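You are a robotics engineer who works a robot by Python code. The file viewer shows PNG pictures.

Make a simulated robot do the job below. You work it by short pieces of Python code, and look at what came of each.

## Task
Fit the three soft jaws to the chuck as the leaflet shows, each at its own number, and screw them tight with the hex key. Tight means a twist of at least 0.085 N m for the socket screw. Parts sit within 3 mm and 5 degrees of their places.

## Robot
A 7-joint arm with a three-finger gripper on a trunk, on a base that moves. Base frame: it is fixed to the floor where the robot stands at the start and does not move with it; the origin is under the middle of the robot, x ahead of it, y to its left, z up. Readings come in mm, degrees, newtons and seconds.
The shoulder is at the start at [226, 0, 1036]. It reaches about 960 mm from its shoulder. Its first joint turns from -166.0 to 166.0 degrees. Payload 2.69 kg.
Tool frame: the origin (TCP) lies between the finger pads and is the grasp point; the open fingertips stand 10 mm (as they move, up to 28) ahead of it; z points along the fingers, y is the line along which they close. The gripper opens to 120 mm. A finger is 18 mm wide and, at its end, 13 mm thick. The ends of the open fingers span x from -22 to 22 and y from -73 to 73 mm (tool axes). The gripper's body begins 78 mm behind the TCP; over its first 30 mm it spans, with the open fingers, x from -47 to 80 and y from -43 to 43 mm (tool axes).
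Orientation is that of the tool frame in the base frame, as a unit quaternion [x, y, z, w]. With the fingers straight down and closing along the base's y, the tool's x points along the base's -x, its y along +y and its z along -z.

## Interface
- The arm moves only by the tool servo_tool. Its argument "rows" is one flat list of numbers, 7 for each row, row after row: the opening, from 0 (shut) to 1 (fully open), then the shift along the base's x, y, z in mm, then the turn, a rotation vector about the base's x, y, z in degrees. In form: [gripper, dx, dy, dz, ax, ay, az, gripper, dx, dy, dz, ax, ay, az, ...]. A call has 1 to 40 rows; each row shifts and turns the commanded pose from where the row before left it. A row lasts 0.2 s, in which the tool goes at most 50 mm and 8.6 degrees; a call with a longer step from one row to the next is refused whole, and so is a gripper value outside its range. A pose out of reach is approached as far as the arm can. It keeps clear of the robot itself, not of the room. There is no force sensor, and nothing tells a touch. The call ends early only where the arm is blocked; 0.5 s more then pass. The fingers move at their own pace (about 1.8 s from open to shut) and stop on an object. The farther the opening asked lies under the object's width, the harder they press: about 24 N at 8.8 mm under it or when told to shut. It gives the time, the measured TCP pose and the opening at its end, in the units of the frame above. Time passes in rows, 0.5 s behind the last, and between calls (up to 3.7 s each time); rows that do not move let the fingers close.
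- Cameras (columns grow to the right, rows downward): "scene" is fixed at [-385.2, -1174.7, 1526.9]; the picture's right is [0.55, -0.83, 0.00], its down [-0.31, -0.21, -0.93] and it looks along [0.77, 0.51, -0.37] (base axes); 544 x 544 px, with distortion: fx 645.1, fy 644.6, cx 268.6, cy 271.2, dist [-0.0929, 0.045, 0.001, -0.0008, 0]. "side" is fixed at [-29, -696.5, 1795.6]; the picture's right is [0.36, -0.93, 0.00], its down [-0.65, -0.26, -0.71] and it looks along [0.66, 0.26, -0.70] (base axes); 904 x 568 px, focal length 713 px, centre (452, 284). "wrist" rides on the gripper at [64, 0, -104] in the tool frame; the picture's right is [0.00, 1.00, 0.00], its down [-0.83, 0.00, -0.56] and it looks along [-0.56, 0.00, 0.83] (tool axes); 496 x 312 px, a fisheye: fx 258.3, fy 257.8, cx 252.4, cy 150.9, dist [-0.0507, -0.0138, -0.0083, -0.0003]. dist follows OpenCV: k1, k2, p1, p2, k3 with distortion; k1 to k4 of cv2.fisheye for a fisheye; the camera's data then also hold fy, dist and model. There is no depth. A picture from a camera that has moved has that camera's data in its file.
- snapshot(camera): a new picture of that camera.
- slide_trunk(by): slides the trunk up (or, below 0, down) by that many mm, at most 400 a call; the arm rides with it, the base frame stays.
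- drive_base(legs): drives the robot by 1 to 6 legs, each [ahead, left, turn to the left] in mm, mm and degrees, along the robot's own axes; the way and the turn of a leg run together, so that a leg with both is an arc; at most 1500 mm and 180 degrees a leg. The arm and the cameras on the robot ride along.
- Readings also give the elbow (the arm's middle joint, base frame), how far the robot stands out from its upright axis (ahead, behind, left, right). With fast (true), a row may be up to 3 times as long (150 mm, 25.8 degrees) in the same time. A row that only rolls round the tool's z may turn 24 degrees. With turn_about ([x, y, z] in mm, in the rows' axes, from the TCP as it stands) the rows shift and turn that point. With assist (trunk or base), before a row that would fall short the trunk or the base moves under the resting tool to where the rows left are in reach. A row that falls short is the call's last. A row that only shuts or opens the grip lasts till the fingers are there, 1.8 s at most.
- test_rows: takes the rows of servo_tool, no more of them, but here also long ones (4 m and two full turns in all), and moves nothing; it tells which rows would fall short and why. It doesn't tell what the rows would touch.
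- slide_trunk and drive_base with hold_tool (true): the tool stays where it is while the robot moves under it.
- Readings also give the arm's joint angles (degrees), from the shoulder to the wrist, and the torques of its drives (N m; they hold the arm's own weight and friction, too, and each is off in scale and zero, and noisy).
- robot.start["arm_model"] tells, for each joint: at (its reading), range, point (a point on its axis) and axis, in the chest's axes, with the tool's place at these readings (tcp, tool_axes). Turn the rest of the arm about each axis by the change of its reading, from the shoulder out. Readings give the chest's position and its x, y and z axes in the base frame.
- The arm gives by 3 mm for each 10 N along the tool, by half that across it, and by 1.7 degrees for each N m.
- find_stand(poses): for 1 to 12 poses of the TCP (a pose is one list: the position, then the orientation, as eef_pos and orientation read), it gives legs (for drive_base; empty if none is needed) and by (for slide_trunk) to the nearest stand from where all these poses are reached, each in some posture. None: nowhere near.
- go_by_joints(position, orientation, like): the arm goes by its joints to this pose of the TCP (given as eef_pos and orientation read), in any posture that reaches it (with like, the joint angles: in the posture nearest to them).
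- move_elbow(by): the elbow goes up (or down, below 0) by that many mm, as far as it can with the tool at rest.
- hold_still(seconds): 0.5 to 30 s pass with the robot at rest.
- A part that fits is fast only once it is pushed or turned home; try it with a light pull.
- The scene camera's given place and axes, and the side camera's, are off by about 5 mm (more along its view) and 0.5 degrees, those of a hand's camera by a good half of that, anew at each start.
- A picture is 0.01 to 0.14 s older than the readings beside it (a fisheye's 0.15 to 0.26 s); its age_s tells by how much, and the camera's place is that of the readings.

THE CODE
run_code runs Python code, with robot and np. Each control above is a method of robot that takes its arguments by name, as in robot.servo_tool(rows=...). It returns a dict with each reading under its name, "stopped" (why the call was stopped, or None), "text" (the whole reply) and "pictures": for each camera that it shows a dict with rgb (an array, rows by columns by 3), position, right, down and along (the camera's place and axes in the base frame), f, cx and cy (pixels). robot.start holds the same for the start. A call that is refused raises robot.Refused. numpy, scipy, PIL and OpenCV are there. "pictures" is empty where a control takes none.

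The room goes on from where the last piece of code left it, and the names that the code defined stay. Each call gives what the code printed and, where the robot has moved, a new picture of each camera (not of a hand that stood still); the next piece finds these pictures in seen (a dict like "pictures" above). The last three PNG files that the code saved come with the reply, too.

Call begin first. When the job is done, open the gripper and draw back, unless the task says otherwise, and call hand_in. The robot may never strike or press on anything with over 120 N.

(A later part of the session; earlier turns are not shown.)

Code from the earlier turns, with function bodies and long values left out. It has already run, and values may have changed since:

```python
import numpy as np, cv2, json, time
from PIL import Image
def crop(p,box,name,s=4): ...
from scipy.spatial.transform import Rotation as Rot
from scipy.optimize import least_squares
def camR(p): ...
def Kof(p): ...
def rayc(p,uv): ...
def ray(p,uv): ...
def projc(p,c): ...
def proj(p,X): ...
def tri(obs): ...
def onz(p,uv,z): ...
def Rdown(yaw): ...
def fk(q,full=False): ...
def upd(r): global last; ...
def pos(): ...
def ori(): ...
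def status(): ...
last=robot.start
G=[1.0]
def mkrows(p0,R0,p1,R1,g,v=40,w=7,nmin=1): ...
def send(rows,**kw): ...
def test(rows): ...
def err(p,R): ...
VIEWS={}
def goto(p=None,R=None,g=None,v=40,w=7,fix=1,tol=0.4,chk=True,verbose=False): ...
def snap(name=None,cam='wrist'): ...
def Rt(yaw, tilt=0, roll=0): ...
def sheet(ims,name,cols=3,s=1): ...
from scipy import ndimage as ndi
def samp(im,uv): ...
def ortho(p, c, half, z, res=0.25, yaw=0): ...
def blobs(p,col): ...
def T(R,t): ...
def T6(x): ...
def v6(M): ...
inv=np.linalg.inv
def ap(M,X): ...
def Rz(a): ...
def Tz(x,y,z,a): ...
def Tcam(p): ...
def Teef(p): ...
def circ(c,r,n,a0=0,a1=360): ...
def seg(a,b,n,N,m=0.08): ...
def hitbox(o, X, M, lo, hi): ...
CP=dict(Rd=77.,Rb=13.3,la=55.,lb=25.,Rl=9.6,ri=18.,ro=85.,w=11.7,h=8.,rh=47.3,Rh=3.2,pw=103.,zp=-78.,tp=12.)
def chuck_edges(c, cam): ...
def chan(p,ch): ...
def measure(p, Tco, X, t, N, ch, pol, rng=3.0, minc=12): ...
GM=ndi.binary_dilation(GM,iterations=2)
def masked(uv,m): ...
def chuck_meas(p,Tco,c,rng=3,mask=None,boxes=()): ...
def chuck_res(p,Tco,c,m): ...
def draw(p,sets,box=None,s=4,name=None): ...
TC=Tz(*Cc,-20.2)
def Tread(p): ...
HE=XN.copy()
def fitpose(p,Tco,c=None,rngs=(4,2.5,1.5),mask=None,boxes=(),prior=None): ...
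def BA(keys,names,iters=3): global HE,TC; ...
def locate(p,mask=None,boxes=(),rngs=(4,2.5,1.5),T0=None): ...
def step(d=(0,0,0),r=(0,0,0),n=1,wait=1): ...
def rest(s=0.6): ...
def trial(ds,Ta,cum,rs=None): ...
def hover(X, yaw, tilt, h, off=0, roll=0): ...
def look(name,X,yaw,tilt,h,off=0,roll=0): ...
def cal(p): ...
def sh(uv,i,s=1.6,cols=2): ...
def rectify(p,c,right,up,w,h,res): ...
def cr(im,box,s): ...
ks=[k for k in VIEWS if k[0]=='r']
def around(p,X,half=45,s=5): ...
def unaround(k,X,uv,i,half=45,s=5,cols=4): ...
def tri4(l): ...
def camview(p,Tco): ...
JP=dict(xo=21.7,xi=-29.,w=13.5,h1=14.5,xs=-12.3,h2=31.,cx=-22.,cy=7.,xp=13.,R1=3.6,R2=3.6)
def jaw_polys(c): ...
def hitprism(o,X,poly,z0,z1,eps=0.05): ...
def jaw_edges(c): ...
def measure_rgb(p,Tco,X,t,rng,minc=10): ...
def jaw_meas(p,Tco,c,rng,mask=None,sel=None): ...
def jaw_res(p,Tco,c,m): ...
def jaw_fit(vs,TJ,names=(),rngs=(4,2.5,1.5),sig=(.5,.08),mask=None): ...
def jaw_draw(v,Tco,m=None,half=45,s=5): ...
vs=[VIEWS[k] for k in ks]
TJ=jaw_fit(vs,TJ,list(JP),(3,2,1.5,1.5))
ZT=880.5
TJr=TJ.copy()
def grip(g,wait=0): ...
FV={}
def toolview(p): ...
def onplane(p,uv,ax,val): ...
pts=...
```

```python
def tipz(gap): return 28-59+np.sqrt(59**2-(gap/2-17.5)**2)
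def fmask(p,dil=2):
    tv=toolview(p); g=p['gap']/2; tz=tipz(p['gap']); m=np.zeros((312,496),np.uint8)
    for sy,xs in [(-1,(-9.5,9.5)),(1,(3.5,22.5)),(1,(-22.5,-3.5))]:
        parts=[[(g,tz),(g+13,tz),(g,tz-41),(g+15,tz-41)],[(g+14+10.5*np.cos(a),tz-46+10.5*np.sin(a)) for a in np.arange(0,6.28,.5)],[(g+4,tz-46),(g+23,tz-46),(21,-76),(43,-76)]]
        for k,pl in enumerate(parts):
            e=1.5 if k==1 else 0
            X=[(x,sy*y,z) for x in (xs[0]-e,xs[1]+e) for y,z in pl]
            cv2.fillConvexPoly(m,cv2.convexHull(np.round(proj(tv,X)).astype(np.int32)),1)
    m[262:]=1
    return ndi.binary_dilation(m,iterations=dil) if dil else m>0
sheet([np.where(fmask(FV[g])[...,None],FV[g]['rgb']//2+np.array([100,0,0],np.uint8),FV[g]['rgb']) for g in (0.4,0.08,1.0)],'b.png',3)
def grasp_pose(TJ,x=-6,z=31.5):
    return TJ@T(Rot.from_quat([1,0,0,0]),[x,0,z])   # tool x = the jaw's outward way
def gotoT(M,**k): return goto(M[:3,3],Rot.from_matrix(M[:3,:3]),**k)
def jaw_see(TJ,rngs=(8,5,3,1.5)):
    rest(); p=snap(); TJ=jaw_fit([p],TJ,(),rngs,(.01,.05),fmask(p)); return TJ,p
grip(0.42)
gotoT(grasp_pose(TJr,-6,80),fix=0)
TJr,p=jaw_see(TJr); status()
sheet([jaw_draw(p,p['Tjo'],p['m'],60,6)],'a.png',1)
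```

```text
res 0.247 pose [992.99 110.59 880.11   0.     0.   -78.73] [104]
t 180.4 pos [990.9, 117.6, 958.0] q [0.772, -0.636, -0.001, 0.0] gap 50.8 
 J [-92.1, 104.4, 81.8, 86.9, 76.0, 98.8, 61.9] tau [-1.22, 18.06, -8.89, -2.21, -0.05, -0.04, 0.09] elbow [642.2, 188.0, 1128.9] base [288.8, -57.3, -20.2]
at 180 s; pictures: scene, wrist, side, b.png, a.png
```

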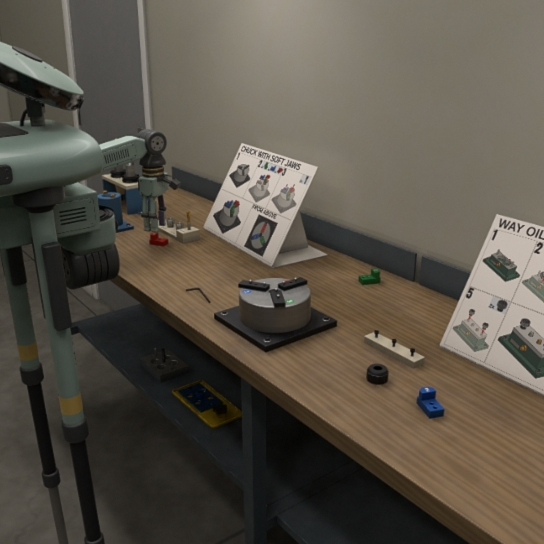

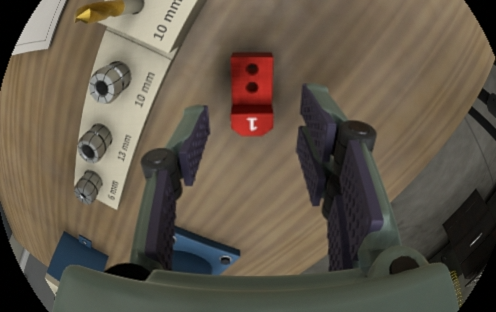

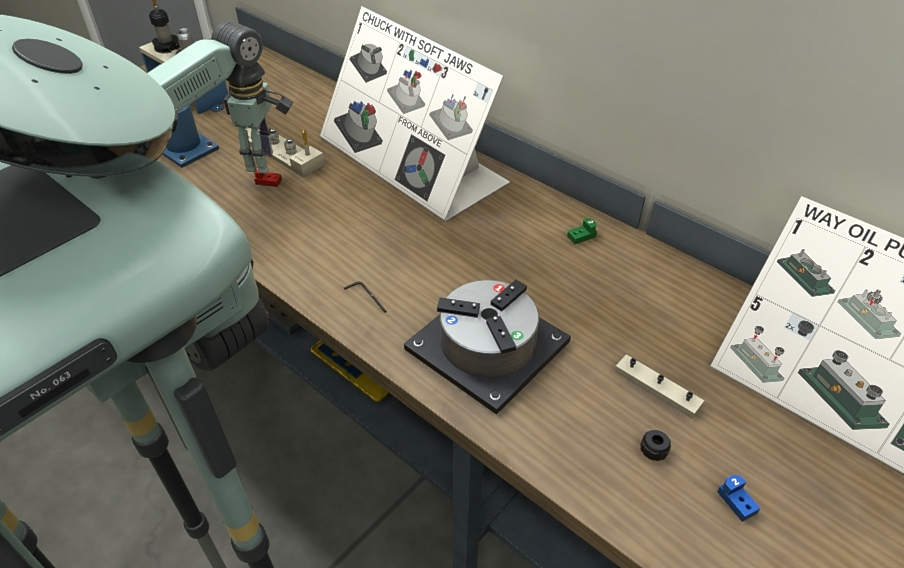

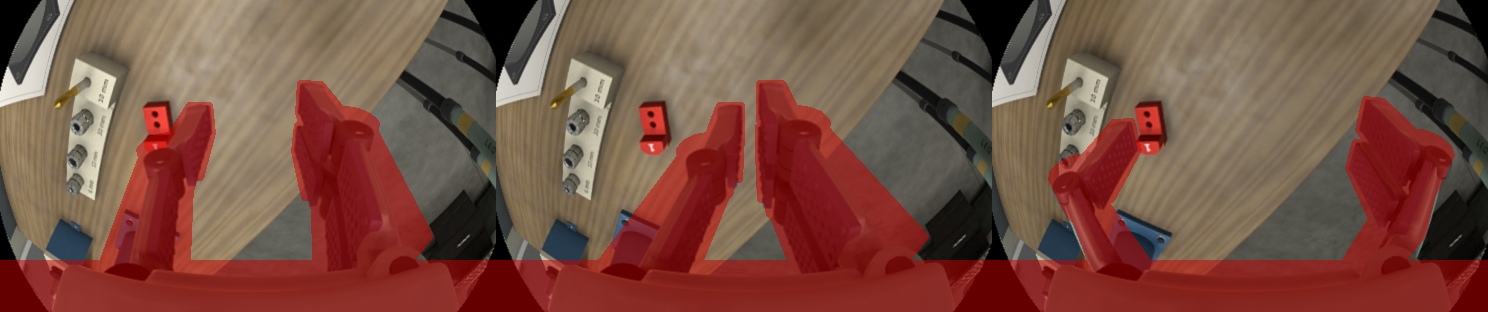

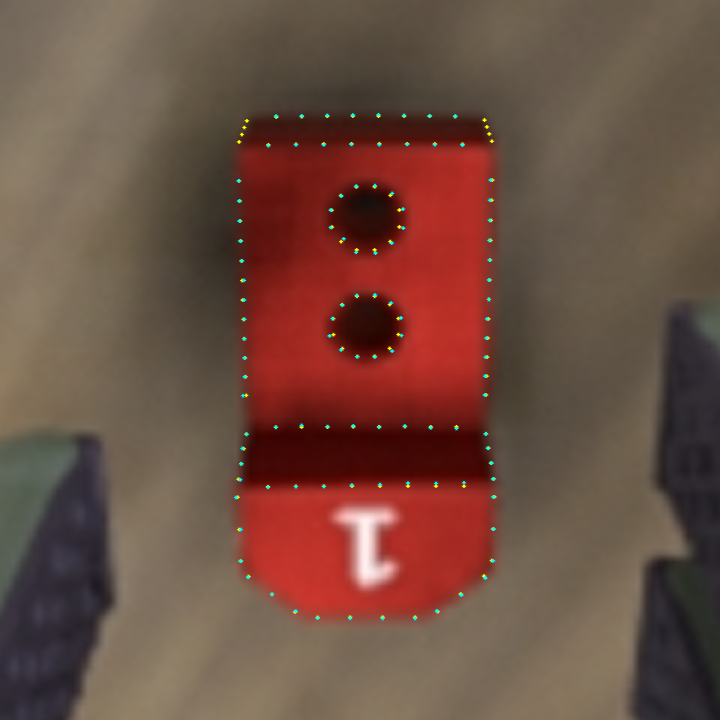

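```python
def rel(Tnow,Tgoal,v=25,w=7,wait=1):
    rows=mkrows(Tnow[:3,3],Rot.from_matrix(Tnow[:3,:3]),Tgoal[:3,3],Rot.from_matrix(Tgoal[:3,:3]),G[0],v,w)
    r=send(rows+[[G[0],0,0,0,0,0,0]]*wait); return not r['stopped']
def tool_in(p,TJ): return TJ@inv(p['Tjo'])@inv(HE)
def held_jaw(p,Ttj,rngs=(3,2,1.5),sig=(1.5,1.5,1.,1.,1.,1.)):
    # jaw in the tool frame, 6 degrees of freedom, with a loose prior
    T0=Ttj.copy(); mk=fmask(p,0)
    for rng in rngs:
        m=jaw_meas(p,inv(HE)@Ttj,JP,rng,mk)
        s=least_squares(lambda x:np.r_[jaw_res(p,inv(HE)@Ttj@T6(x),JP,m),v6(inv(T0)@Ttj@T6(x))/sig*.35],np.zeros(6),loss='soft_l1',f_scale=.35); Ttj=Ttj@T6(s.x)
    p['Tjo']=inv(HE)@Ttj; p['m']=m
    print('held: res',round(np.median(abs(s.fun))*1.48,3),int(m[2].sum()),'change',v6(inv(T0)@Ttj))
    return Ttj
def pick_jaw(TJ,p):
    rel(tool_in(p,TJ),grasp_pose(TJ,-6,45),v=12); TJ,p=jaw_see(TJ,(4,2,1.5))
    rel(tool_in(p,TJ),grasp_pose(TJ,-6,32),v=6); TJ,p=jaw_see(TJ,(4,2,1.5))
    print('off',v6(inv(grasp_pose(TJ,-6,32))@tool_in(p,TJ)))
    Ttj=HE@p['Tjo']
    print('gap',grip(0.14,2)); rest()
    p=snap(); Ttj=held_jaw(p,Ttj)
    step((0,0,30),n=3); rest(); p=snap(); Ttj=held_jaw(p,Ttj); print('gap',last['finger_gap'],v6(inv(Ttj)@inv(grasp_pose(np.eye(4),-6,32))))
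    return Ttj,p
Ttj,p=pick_jaw(TJr,p); status()
sheet([jaw_draw(p,p['Tjo'],p['m'],60,7)],'a.png',1)
```

```text
res 0.284 pose [992.62 110.43 880.6    0.     0.   -78.9 ] [104]
res 0.357 pose [992.47 110.   880.21   0.     0.   -78.95] [102]
off [ 0.48 -0.01 -0.69 -0.05 -0.03 -0.52]
gap 27.9
held: res 0.296 58 change [-0.09  0.24  0.15  0.12  0.67  0.31]
held: res 0.287 65 change [ 0.02  0.04 -0.07  0.24 -0.19 -0.18]
gap 27.9 [ 0.53 -0.25  0.62 -0.42 -0.45  0.39]
t 187.1 pos [990.6, 116.1, 944.8] q [0.775, -0.632, 0.0, -0.004] gap 27.9 
 J [-92.5, 103.4, 82.6, 88.3, 77.1, 97.3, 60.8] tau [-1.41, 18.19, -9.35, -2.15, -0.01, -0.09, 0.07] elbow [639.6, 191.4, 1123.7] base [288.8, -57.3, -20.2]
at 187 s; pictures: scene, wrist, side, a.png
```

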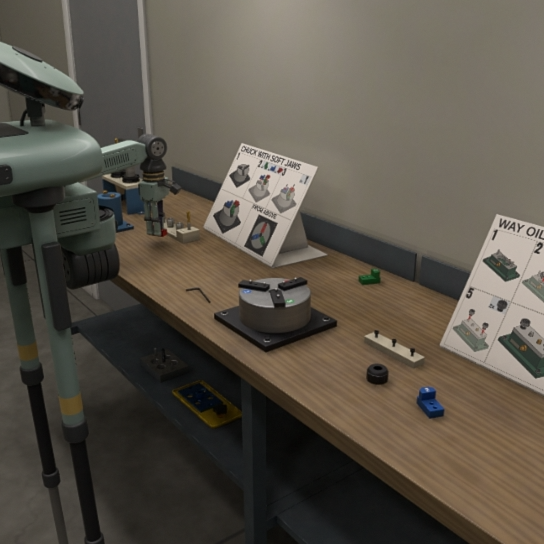

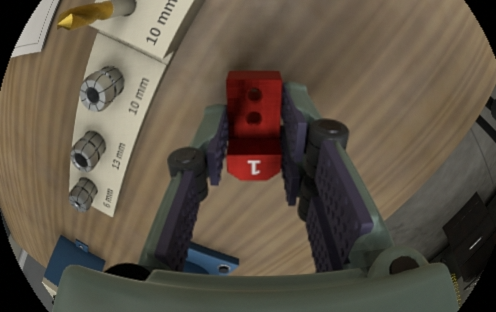

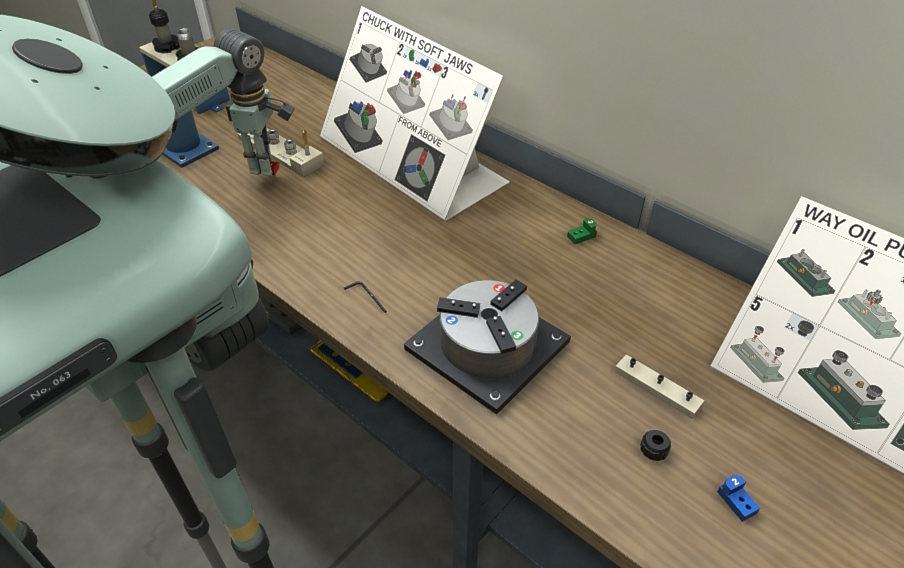

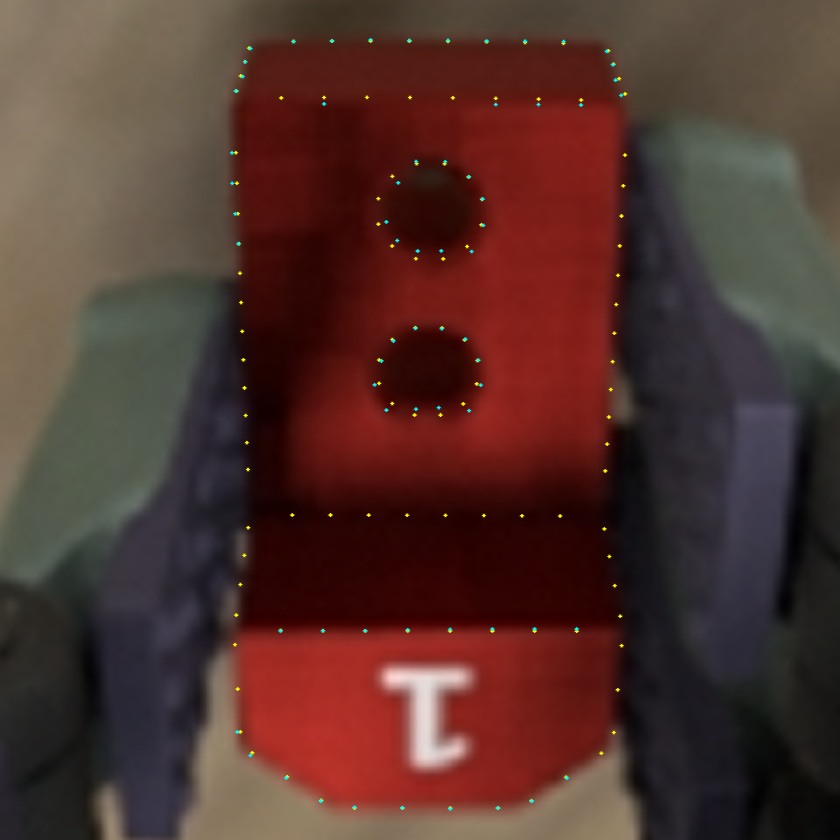

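```python
goto([975,95,1060],fix=0,v=30)
goto([850,-100,1070],Rdown(130),fix=0,v=35)
r=upd(robot.drive_base(legs=[[0,-200,0]])); status()
def seat(j,dz=0): return TC@Tz(0,0,0,120*j)@Tz(CP['rh'],0,CP['h']+dz,0)
gotoT(seat(0,70)@inv(Ttj),fix=0,v=30)
SEATED=[]
def jawboxes(): return [(Tz(0,0,0,120*j)@Tz(CP['rh'],0,CP['h'],0),lo,hi) for j in SEATED for lo,hi in [([-31,-15.5,0],[23.5,15.5,16.5]),([-31,-15.5,0],[-10.5,15.5,33])]]
def hullmask(p,Tco,X,dil=3):
    m=np.zeros((312,496),np.uint8); cv2.fillConvexPoly(m,cv2.convexHull(np.round(projc(p,ap(Tco,X))).astype(np.int32)),1)
    return ndi.binary_dilation(m,iterations=dil)
def chuck_see(extra=None,rngs=(4,2.5,1.5)):
    rest(); p=snap(); mk=fmask(p)
    if extra is not None: mk=mk|extra(p)
    p['mk']=mk; locate(p,mk,jawboxes(),rngs); return p
def chuck_draw(p,box=(100,0,400,270),s=3,more=()):
    cam,out=chuck_meas(p,p['Tco'],CP,1.5,p['mk'],jawboxes())
    return draw(p,[(np.vstack([o[0][o[2]] for o in out]),(0,255,0)),*more],box,s)
jm=lambda p:hullmask(p,inv(HE)@Ttj,jaw_edges(JP)[0])
p=chuck_see(jm); print(p['q'],v6(inv(Tread(p))@p['Tt']))
rel(p['Tt'],seat(0,25)@inv(Ttj),v=15)
p=chuck_see(jm); Ttj=held_jaw(p,Ttj); print(p['q'],'jaw vs seat',v6(inv(seat(0))@p['Tt']@Ttj)); status()
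Image.fromarray(chuck_draw(p,s=4)).save('a.png')
```

```text
t 192.4 pos [783.5, -286.6, 1068.8] q [0.906, -0.423, -0.001, 0.0] gap 27.9 
 J [-90.7, 112.2, 58.9, 115.6, 55.4, 105.6, -5.8] tau [-1.6, 11.3, -7.29, -4.95, 0.01, -0.06, 0.07] elbow [568.7, -20.7, 1188.5] base [219.1, -241.8, -19.6]
(135, 0.134) [-0.43  0.05  0.58 -0.05 -0.07  0.01]
held: res 0.464 77 change [-0.11 -0.3  -0.24 -1.1  -0.52  0.85]
(137, 0.145) jaw vs seat [ 0.29 -2.37 25.51 -1.4  -0.52  0.84]
t 197.3 pos [765.2, -489.1, 1027.1] q [0.985, -0.172, 0.004, 0.007] gap 27.9 
 J [-59.2, 112.9, 66.2, 117.4, 58.6, 97.9, -65.5] tau [-1.3, 11.61, -7.9, -4.55, -0.02, -0.1, 0.07] elbow [707.2, -136.3, 1191.4] base [220.7, -241.1, -20.0]
at 197 s; pictures: scene, wrist, side, a.png
```

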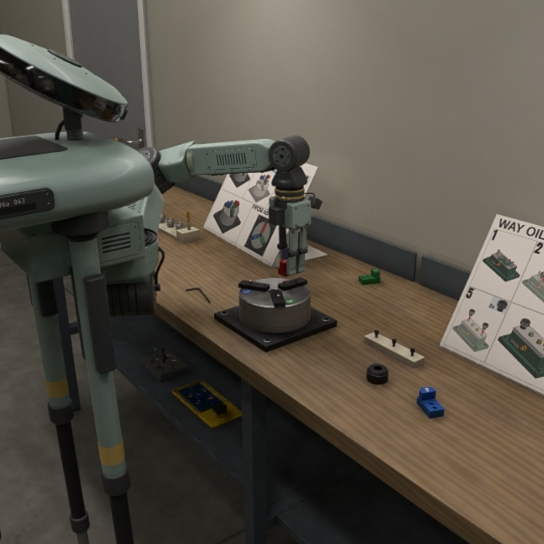

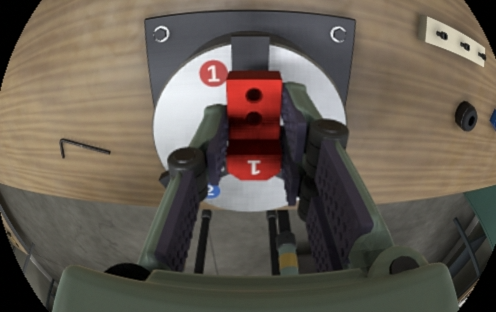

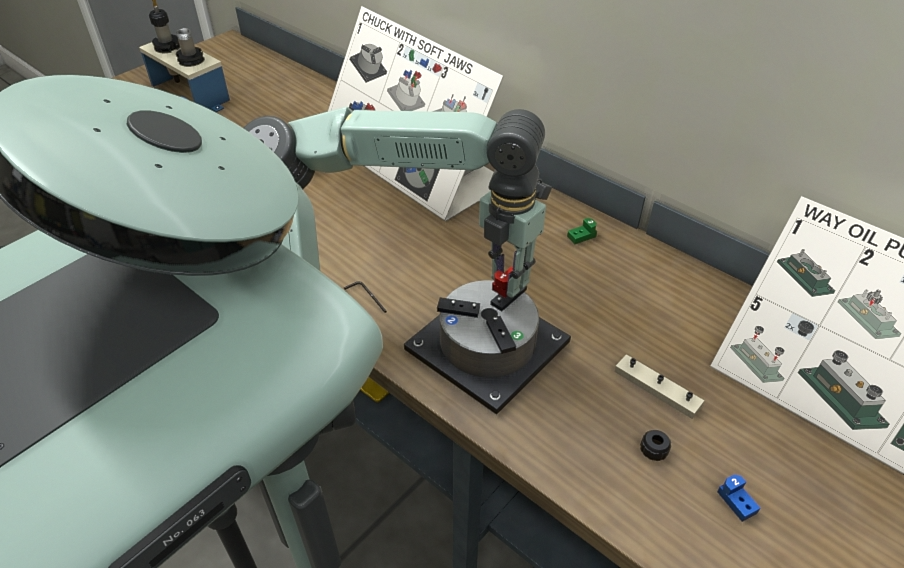

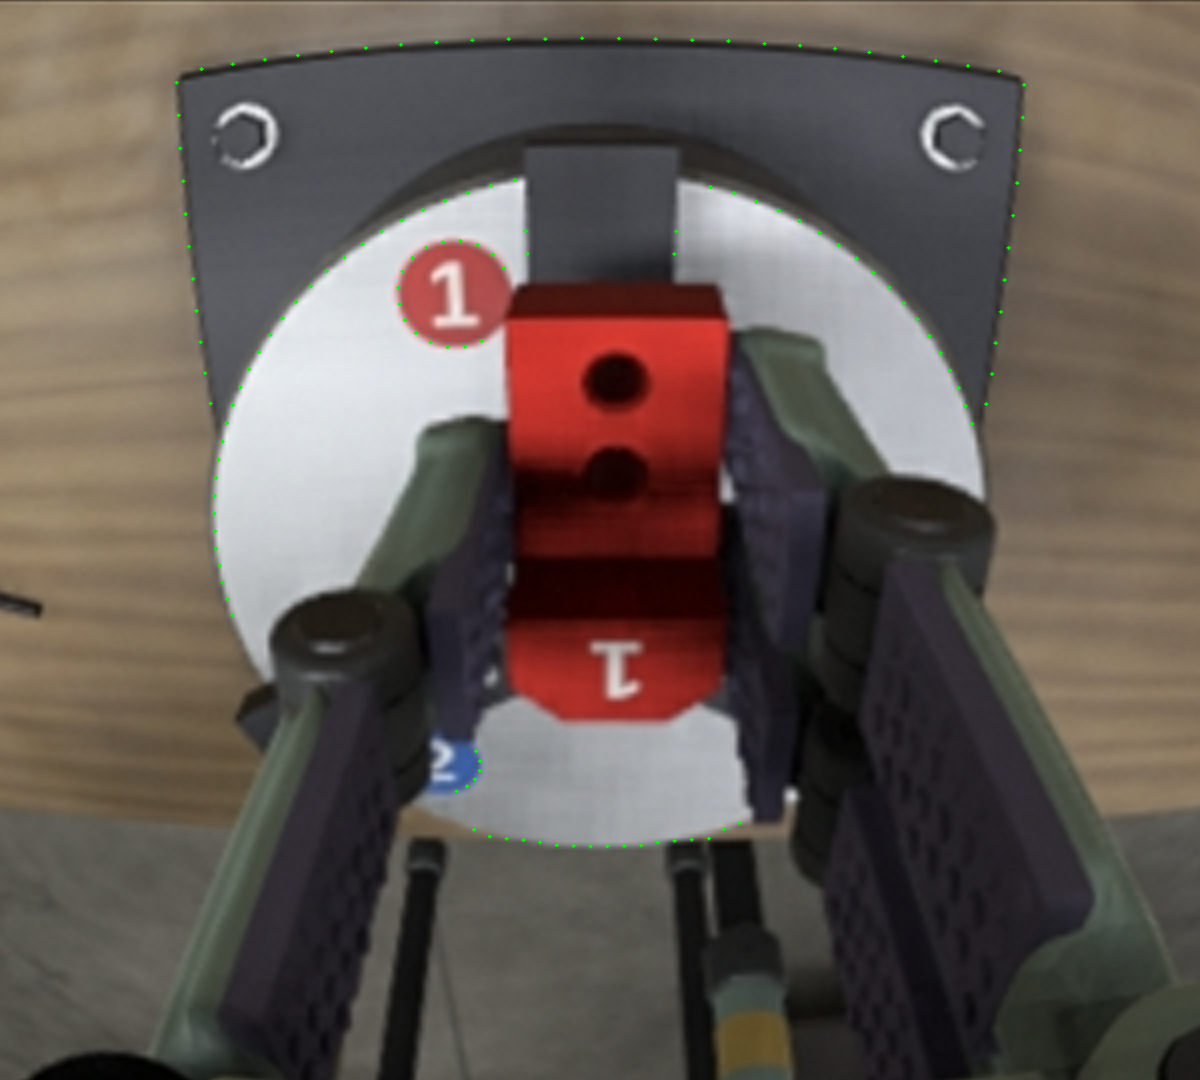

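```python
Tnom=inv(grasp_pose(np.eye(4),-6,32))
def held_jaw(p,Ttj,rngs=(2,1.5,1.5),sig=(2,1,1.,.3,.6,.3),T0=None):
    T0=Tnom if T0 is None else T0
    for rng in rngs:
        m=jaw_meas(p,inv(HE)@Ttj,JP,rng,None)
        s=least_squares(lambda x:np.r_[jaw_res(p,inv(HE)@Ttj@T6(x),JP,m),np.tile(v6(inv(T0)@Ttj@T6(x))/sig*.35,2)],np.zeros(6),loss='soft_l1',f_scale=.35); Ttj=Ttj@T6(s.x)
    p['Tjo']=inv(HE)@Ttj; p['m']=m
    print('held: res',round(np.median(abs(s.fun))*1.48,3),int(m[2].sum()),'vs nominal',v6(inv(Tnom)@Ttj))
    return Ttj
Ta=held_jaw(p,Ttj,sig=(5,5,5,5,5,5)); a=jaw_draw(p,p['Tjo'],p['m'],60,7)
Ttj=held_jaw(p,Ttj); b=jaw_draw(p,p['Tjo'],p['m'],60,7)
print(v6(inv(seat(0))@p['Tt']@Ta),v6(inv(seat(0))@p['Tt']@Ttj))
sheet([a,b],'a.png',2)
```

```text
held: res 0.363 106 vs nominal [-0.66 -0.08 -0.88 -1.2  -0.09  0.47]
held: res 0.429 106 vs nominal [-0.64  0.21 -0.86 -0.21 -0.09  0.05]
[ 0.28 -2.41 25.48 -1.92 -0.55  0.84] [ 0.29 -2.13 25.5  -0.93 -0.54  0.43]
at 197 s; pictures: a.png
```

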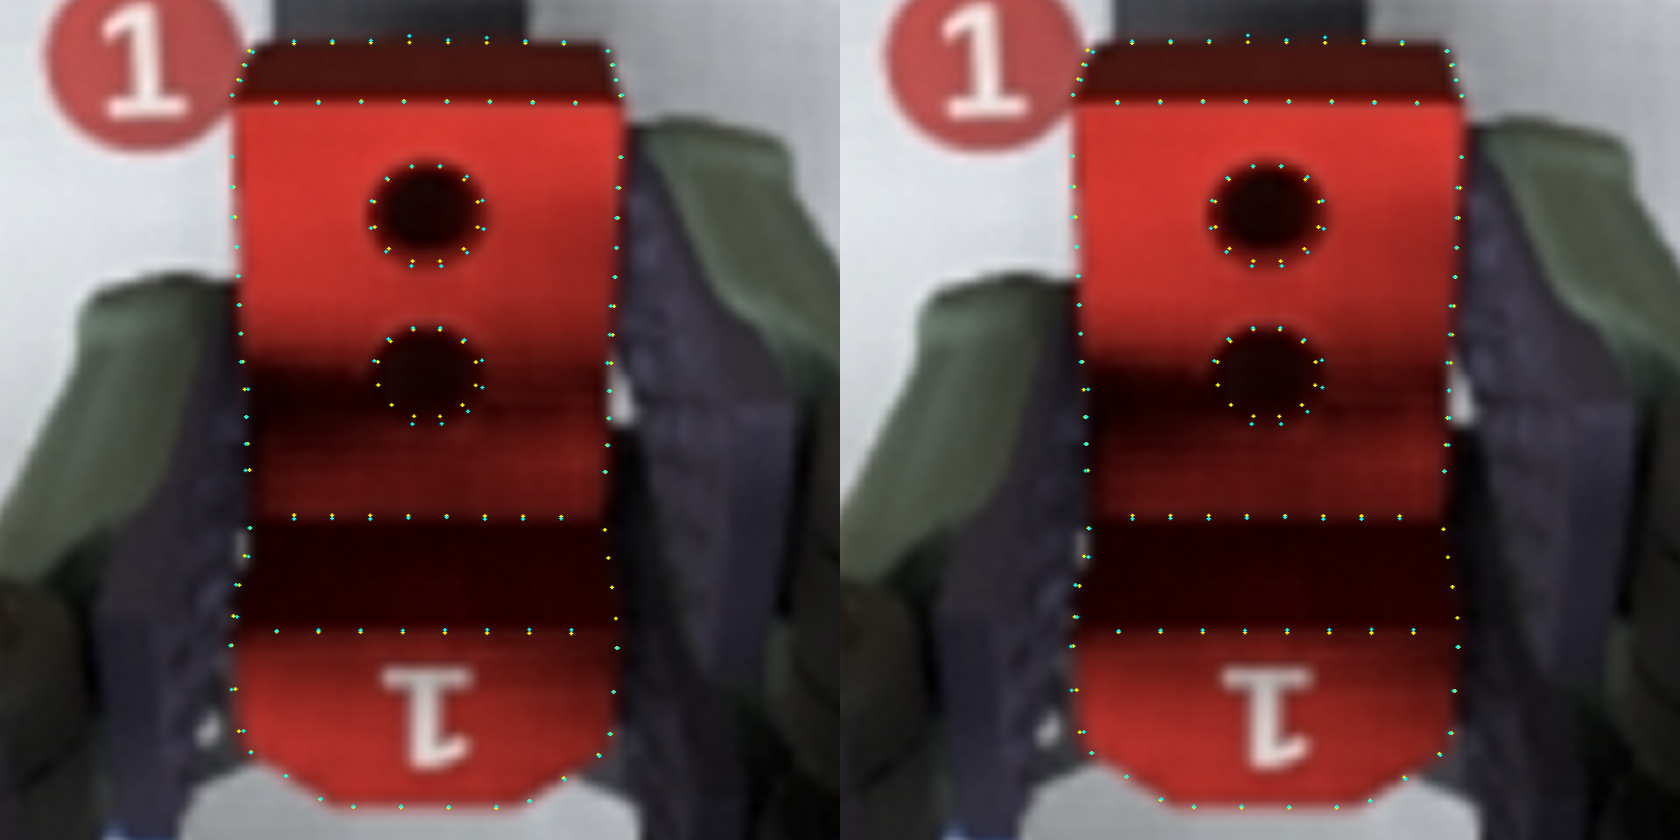

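```python
def align(goal,Tto,extra,tol=0.45,n=8,rtol=0.7,ztol=1.2,p=None):
    # bring the held thing's frame (Tto in the tool) to goal
    for i in range(n):
        p=p or chuck_see(extra); now=p['Tt']@Tto; e=v6(inv(goal)@now); print('  e',e,p['q'])
        if np.hypot(e[0],e[1])<tol and abs(e[2])<ztol and max(abs(e[3:]))<rtol: return p,True
        k=1 if np.linalg.norm(e[:3])>1.5 else 0.7
        dr=(Rot.from_matrix(goal[:3,:3])*Rot.from_matrix(now[:3,:3]).inv()).as_rotvec()
        if max(abs(e[3:]))<rtol*.8: dr=dr*0
        Rn=Rot.from_rotvec(dr*.8).as_matrix()@p['Tt'][:3,:3]
        tgt=goal[:3,3]-Rn@Tto[:3,3]; d=tgt-p['Tt'][:3,3]
        step(d*k,np.degrees(dr*.8),n=int(max(1,np.linalg.norm(d)//8+1,np.degrees(np.linalg.norm(dr))//6+1))); p=None
    return chuck_see(extra),False
def lower_jaw(j):
    global Ttj
    p,ok=align(seat(j,9.5),Ttj,jm); print('aligned',ok)
    zc=v6(inv(seat(j))@p['Tt']@Ttj)[2]
    for dz in [3,2,2,2,2,1.5]:
        e=v6(inv(seat(j))@p['Tt']@Ttj)
        cor=-0.5*seat(j)[:3,:2]@e[:2] if np.hypot(e[0],e[1])>.6 else np.zeros(3)
        step(cor+[0,0,-dz]); zc-=dz; p=chuck_see(jm); T2=held_jaw(p,Ttj)
        e=v6(inv(seat(j))@p['Tt']@T2); print('cmd z',round(zc,1),'jaw',e,last['joint torques'])
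        if e[2]-zc>2.5 and e[2]>2: print('held up'); break
        if zc<-1.5: break
    return p
p=lower_jaw(0)
Image.fromarray(chuck_draw(p,s=3)).save('a.png')
```

```text
e [ 0.23 -2.08 15.95 -0.96 -0.53  0.44] (139, 0.147)
  e [-1.01  0.95  0.61 -0.03 -0.15 -0.09] (144, 0.122)
  e [ 0.66 -0.28  0.5  -0.   -0.2  -0.06] (144, 0.131)
  e [-0.17 -0.51 -0.52 -0.01 -0.14 -0.08] (146, 0.099)
  e [ 0.46  0.3   0.09  0.   -0.24 -0.1 ] (145, 0.117)
  e [ 0.46  0.3   0.11  0.01 -0.24 -0.09] (145, 0.116)
  e [-0.91  0.1  -1.31 -0.01 -0.14 -0.07] (146, 0.095)
  e [-0.05 -0.48  0.38  0.   -0.13 -0.07] (146, 0.119)
aligned False
held: res 0.381 103 vs nominal [-0.65  0.21 -0.84 -0.03 -0.    0.18]
cmd z 6.9 jaw [ 0.05 -0.51  6.92  0.19 -0.06  0.03] [-1.31, 12.1, -7.87, -4.62, -0.02, -0.12, 0.1]
held: res 0.374 106 vs nominal [-0.63  0.22 -0.81 -0.1  -0.07  0.12]
cmd z 4.9 jaw [ 0.21 -0.24  5.34  0.25  0.05 -0.06] [-1.18, 11.73, -7.96, -4.48, 0.07, -0.28, 0.07]
held: res 0.39 105 vs nominal [-0.66  0.22 -0.82 -0.09  0.01  0.15]
cmd z 2.9 jaw [ 0.28 -0.14  3.13  0.35  0.22 -0.03] [-0.78, 11.87, -7.97, -4.81, 0.27, -0.74, 0.08]
held: res 0.394 107 vs nominal [-0.66  0.21 -0.81 -0.09  0.02  0.07]
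cmd z 0.9 jaw [ 0.27 -0.16  0.92  0.23  0.1  -0.11] [-1.16, 11.94, -8.02, -4.64, 0.08, -0.23, 0.07]
held: res 0.38 106 vs nominal [-0.64  0.2  -0.8  -0.12 -0.05  0.06]
cmd z -1.1 jaw [ 0.3  -0.16  0.87  0.25  0.11 -0.11] [-1.17, 11.22, -6.35, -3.48, 0.0, -0.23, 0.06]
held: res 0.391 106 vs nominal [-0.68  0.19 -0.85 -0.09  0.02  0.08]
cmd z -2.6 jaw [ 0.26 -0.16  0.79  0.29  0.2  -0.07] [-1.14, 10.75, -5.8, -3.23, 0.01, -0.26, 0.07]
at 214 s; pictures: scene, wrist, side, a.png
```

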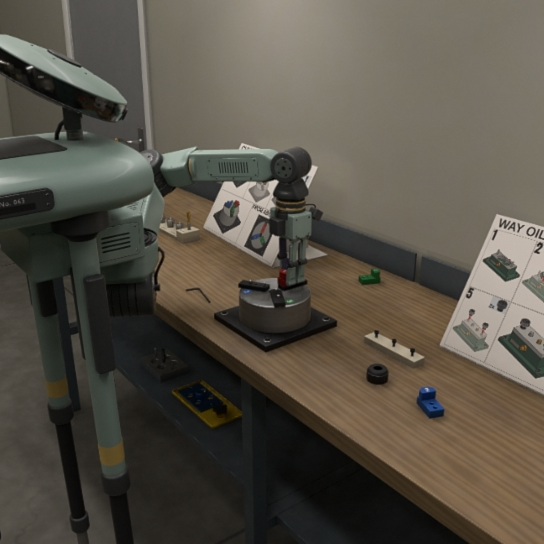

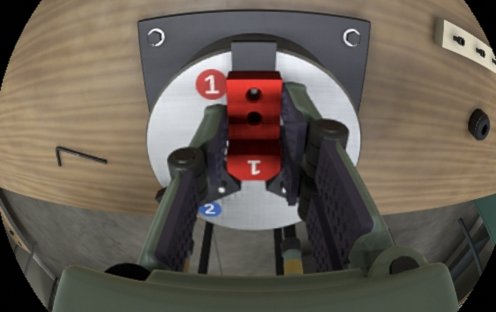

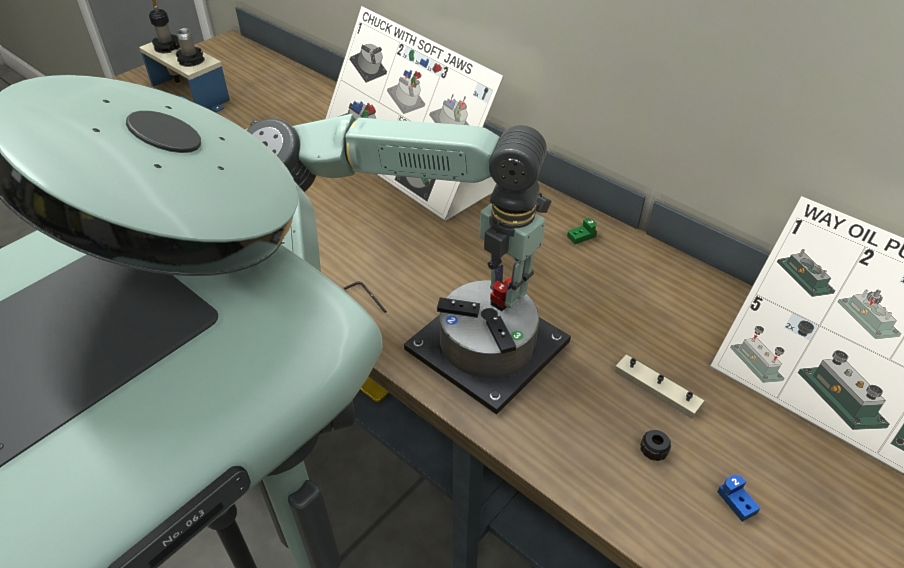

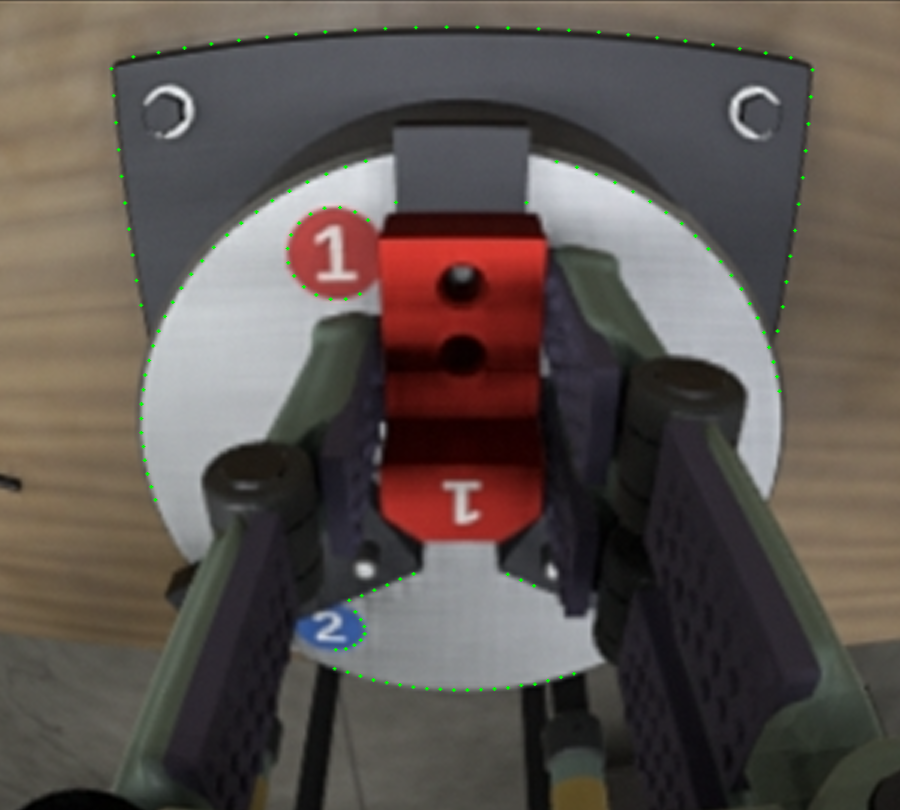

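```python
def Jac(r):
    p,Rr,pts,axs=fk(np.array(r['joint angles']),True); Cx=np.array(r['chest axes']).T
    Jv=np.cross(axs,(p-pts)/1000.)@Cx.T; Jw=axs@Cx.T
    return np.hstack([Jv,Jw])
def tau(n=3):
    return np.mean([upd(robot.hold_still(seconds=.5))['joint torques'] for _ in range(n)],0)
SIG=np.array([.08,.2,.08,.08,.025,.025,.015])
def wrench(dt):
    # force and moment on the tool (base axes, about the TCP) from a change of the torques
    return -np.linalg.lstsq(Jac(last)/SIG[:,None],dt/SIG,rcond=None)[0]
t0=np.array([-1.3,12.0,-7.9,-4.6,-.02,-.12,.08])
print(wrench(tau()-t0))
step((0,0,-2)); p=chuck_see(jm); print(v6(inv(seat(0))@p['Tt']@Ttj),wrench(tau()-t0))
step((0,0,4.5)); rest()
grip(0.36,1); step((0,0,35),n=4); SEATED.append(0); grip(1.0)
def check_jaw(j,p):
    Tj=inv(p['Tco'])@inv(HE)@HE  # camera in the chuck frame
    S0=Tz(0,0,0,120*j)@Tz(CP['rh'],0,CP['h'],0); Tj=S0.copy()
    for rng in (3,1.5,1.5):
        m=jaw_meas(p,p['Tco']@Tj,JP,rng,fmask(p))
        s=least_squares(lambda x:jaw_res(p,p['Tco']@Tj@Tz(*x),JP,m),np.zeros(4),loss='soft_l1',f_scale=.35); Tj=Tj@Tz(*s.x)
    print('jaw',j+1,'vs seat',v6(inv(S0)@Tj),int(m[2].sum())); return jaw_draw(p,p['Tco']@Tj,m,50,6)
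p=chuck_see(); a=check_jaw(0,p)
goto([745,-470,1050],Rdown(75),fix=0); p=chuck_see(); b=check_jaw(0,p)
sheet([a,b],'a.png',2)
```

```text
[ 0.8  -0.06  7.42  0.15  0.23 -0.01]
[ 0.3  -0.16  0.78  0.14  0.01 -0.06] [ 0.92  0.1  11.68  0.15  0.22 -0.  ]
jaw 1 vs seat [ 0.51 -0.24  0.99  0.    0.   -0.03] 111
jaw 1 vs seat [ 0.32 -0.31  0.8   0.    0.    0.13] 106
at 227 s; pictures: scene, wrist, side, a.png
```

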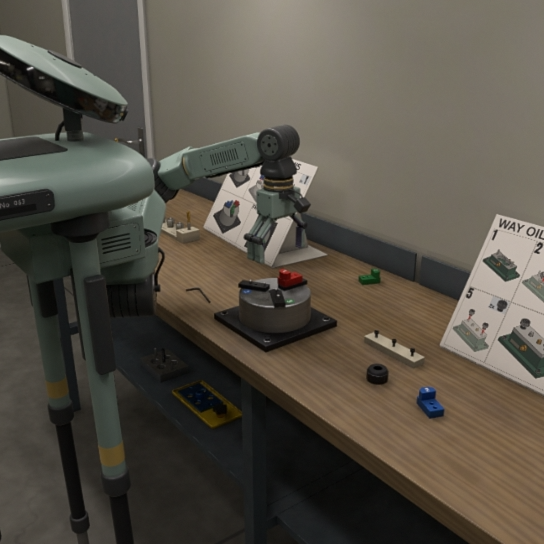

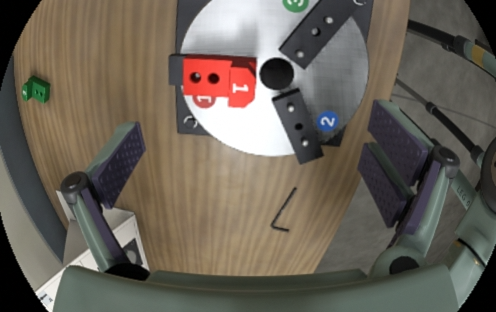

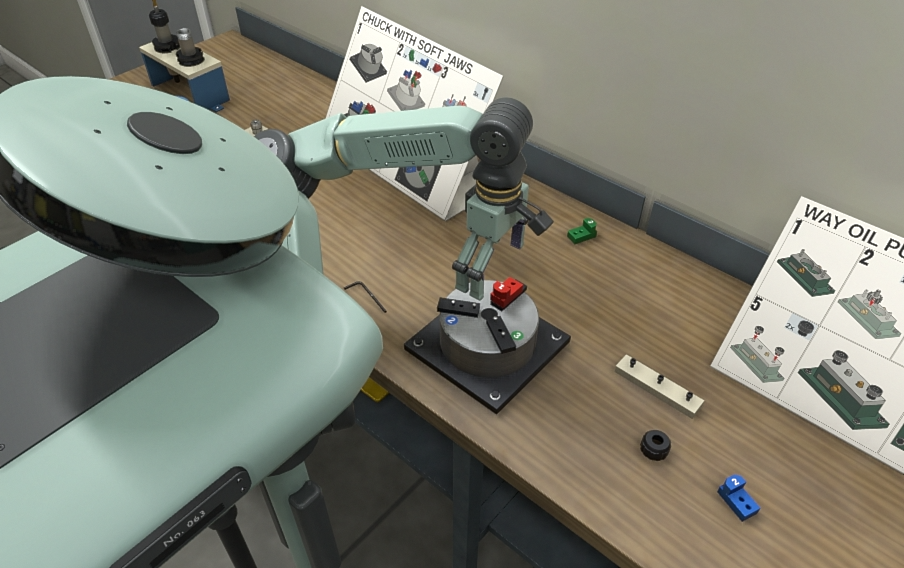

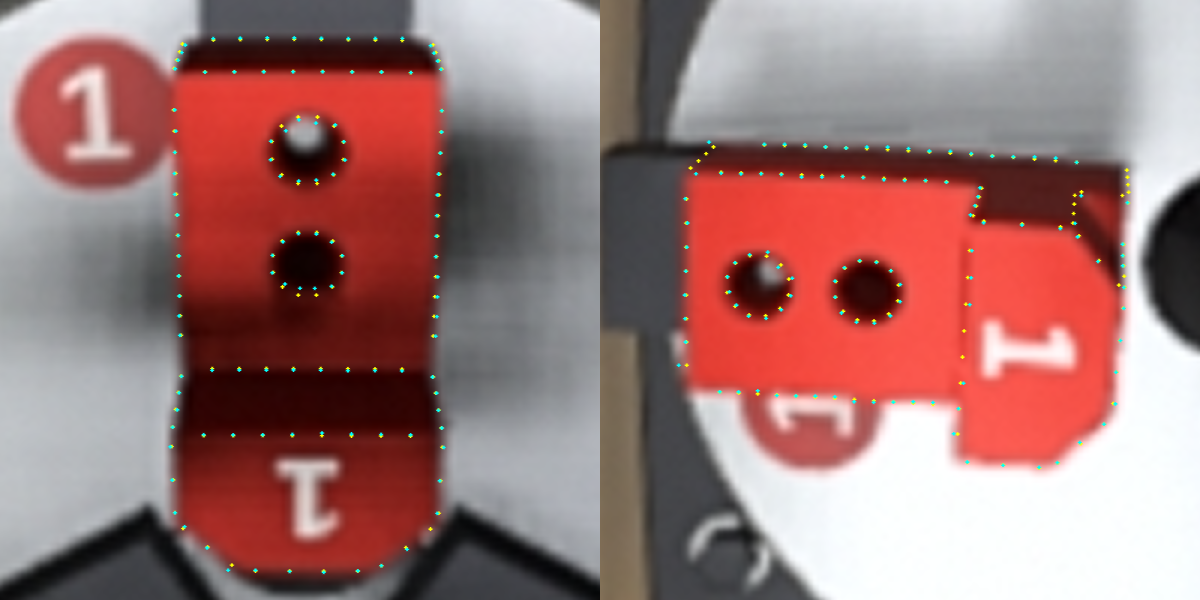

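```python
def find_jaw(p,col,near):
    # coarse pose from the coloured silhouette
    hsv=cv2.cvtColor(p['rgb'],cv2.COLOR_RGB2HSV).astype(int); h,s,v=hsv[...,0],hsv[...,1],hsv[...,2]
    m={'r':((h<6)|(h>172)),'b':((h>100)&(h<120)),'g':((h>52)&(h<80))}[col]&(s>120)&(v>12)&~fmask(p,0)
    m=ndi.binary_fill_holes(ndi.binary_closing(m,iterations=2)); l,n=ndi.label(m); q=cal(p); u=proj(q,near)[0]
    cs=[(np.linalg.norm(np.array(ndi.center_of_mass(l==i))[::-1]-u),i) for i in range(1,n+1) if (l==i).sum()>200]; m=l==min(cs)[1]
    c=np.array(ndi.center_of_mass(m))[::-1]; X=onz(q,c,ZT+14)
    def sil(x):
        M=Tz(x[0],x[1],ZT,x[2]); im=np.zeros((312,496),np.uint8)
        for poly,z0,z1 in jaw_polys(JP):
            cv2.fillConvexPoly(im,cv2.convexHull(np.round(proj(q,ap(M,[(a,b,z) for a,b in poly for z in(z0,z1)]))*8).astype(np.int32)),1,8,3)
        return im>0
    def cost(x): s=sil(x); return (s^m).sum()/m.sum()
    from scipy.optimize import minimize
    rs=[]
    for a in range(0,360,30):
        x0=np.array([X[0]+5*np.cos(np.radians(a)),X[1]+5*np.sin(np.radians(a)),a]); r=minimize(cost,x0,method='Nelder-Mead',options=dict(initial_simplex=np.vstack([x0,x0+np.diag([4,4,12])]),maxfev=120)); rs.append((r.fun,r.x))
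    rs.sort(key=lambda t:t[0]); print([(round(a,2),b) for a,b in rs[:4]]); x=rs[0][1]
    return Tz(x[0],x[1],ZT,x[2])
GRN=np.array([1053,-547,895.])
goto([880,-500,1050],Rdown(10),fix=0)
p=look('g0',GRN,-5,0,90,-40); status()
TJg=find_jaw(p,'g',GRN); TJg=jaw_fit([p],TJg,(),(3,2,1.5),(.01,.05),fmask(p))
sheet([jaw_draw(p,p['Tjo'],p['m'],45,7)],'a.png',1)
```

```text
t 231.6 pos [1010.5, -541.6, 988.6] q [0.042, 0.999, -0.001, 0.001] gap 120.1 
 J [-32.1, 104.0, 80.4, 64.5, 81.3, 104.2, 130.2] tau [-1.3, 21.17, -7.92, -1.33, 0.01, -0.02, 0.06] elbow [779.1, -279.1, 1127.5] base [220.7, -241.1, -20.0]
[(np.float64(0.14), array([1056.27, -551.62,  140.3 ])), (np.float64(0.14), array([1056.29, -551.84,  142.97])), (np.float64(0.14), array([1057.36, -551.25,  140.81])), (np.float64(0.15), array([1056.2 , -551.81,  140.54]))]
res 0.181 pose [1055.75 -551.32  880.53    0.      0.    137.65] [124]
at 232 s; pictures: scene, wrist, side, a.png
```

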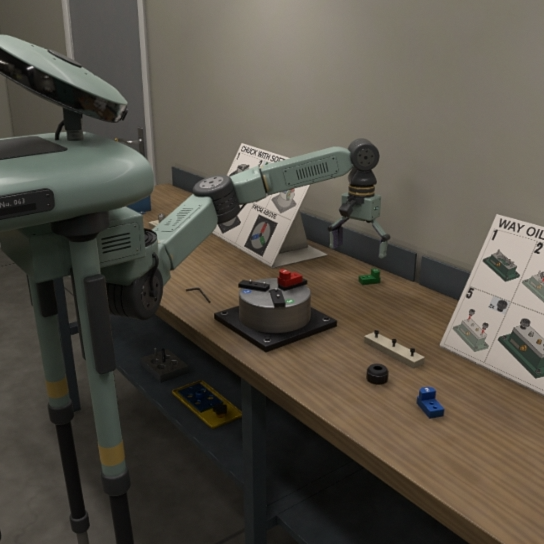

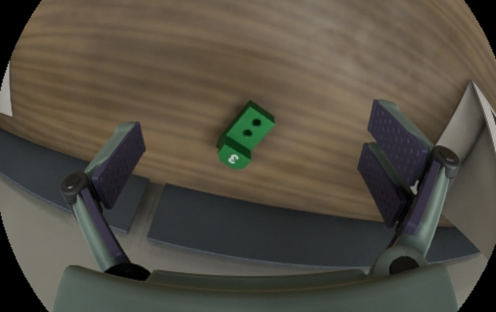

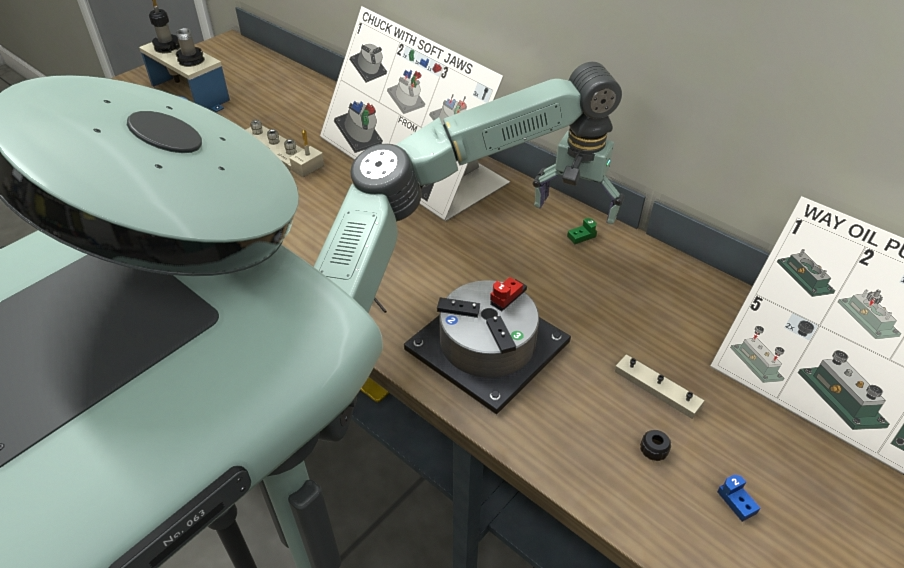

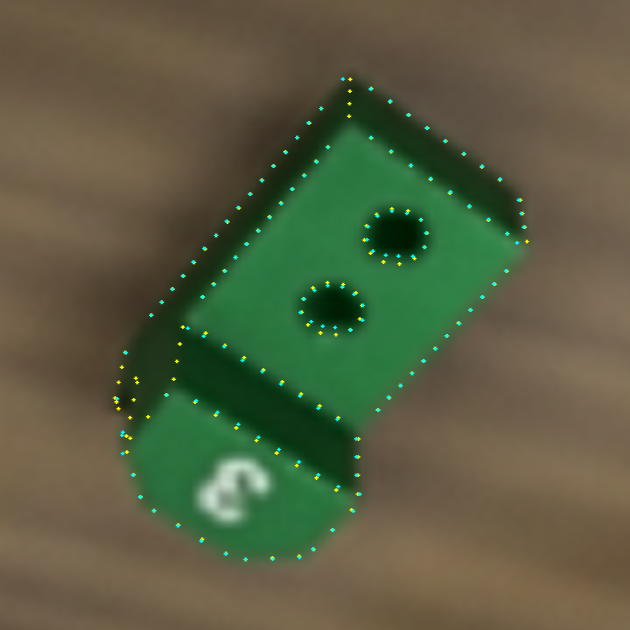

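```python
grip(0.42)
r=upd(robot.drive_base(legs=[[25,110,0]],hold_tool=True)); status()
M=grasp_pose(TJg,-6,80); M2=grasp_pose(TJg,-6,30)
print(test(mkrows(pos(),ori(),M[:3,3],Rot.from_matrix(M[:3,:3]),.42)+[[.42,0,0,-25,0,0,0]]*2))
if gotoT(M,fix=0):
    TJg,p=jaw_see(TJg); status()
```

```text
t 235.5 pos [1012.6, -539.9, 987.6] q [0.042, 0.999, -0.001, 0.001] gap 50.7 
 J [-23.7, 104.5, 80.7, 68.4, 79.7, 103.5, 117.9] tau [-1.21, 20.66, -8.13, -1.81, -0.02, -0.03, 0.09] elbow [842.0, -233.7, 1127.3] base [286.6, -143.9, -19.7]
every row is in reach
res 0.254 pose [1056.31 -550.44  881.03    0.      0.    137.71] [100]
t 238.3 pos [1058.4, -555.3, 959.9] q [0.362, 0.932, -0.001, 0.001] gap 50.7 
 J [-16.6, 101.9, 83.1, 53.5, 84.3, 102.3, 164.3] tau [-1.29, 22.84, -7.02, -0.89, 0.0, -0.07, 0.07] elbow [844.5, -274.0, 1116.3] base [286.5, -144.0, -19.7]
at 238 s; pictures: scene, wrist, side
```

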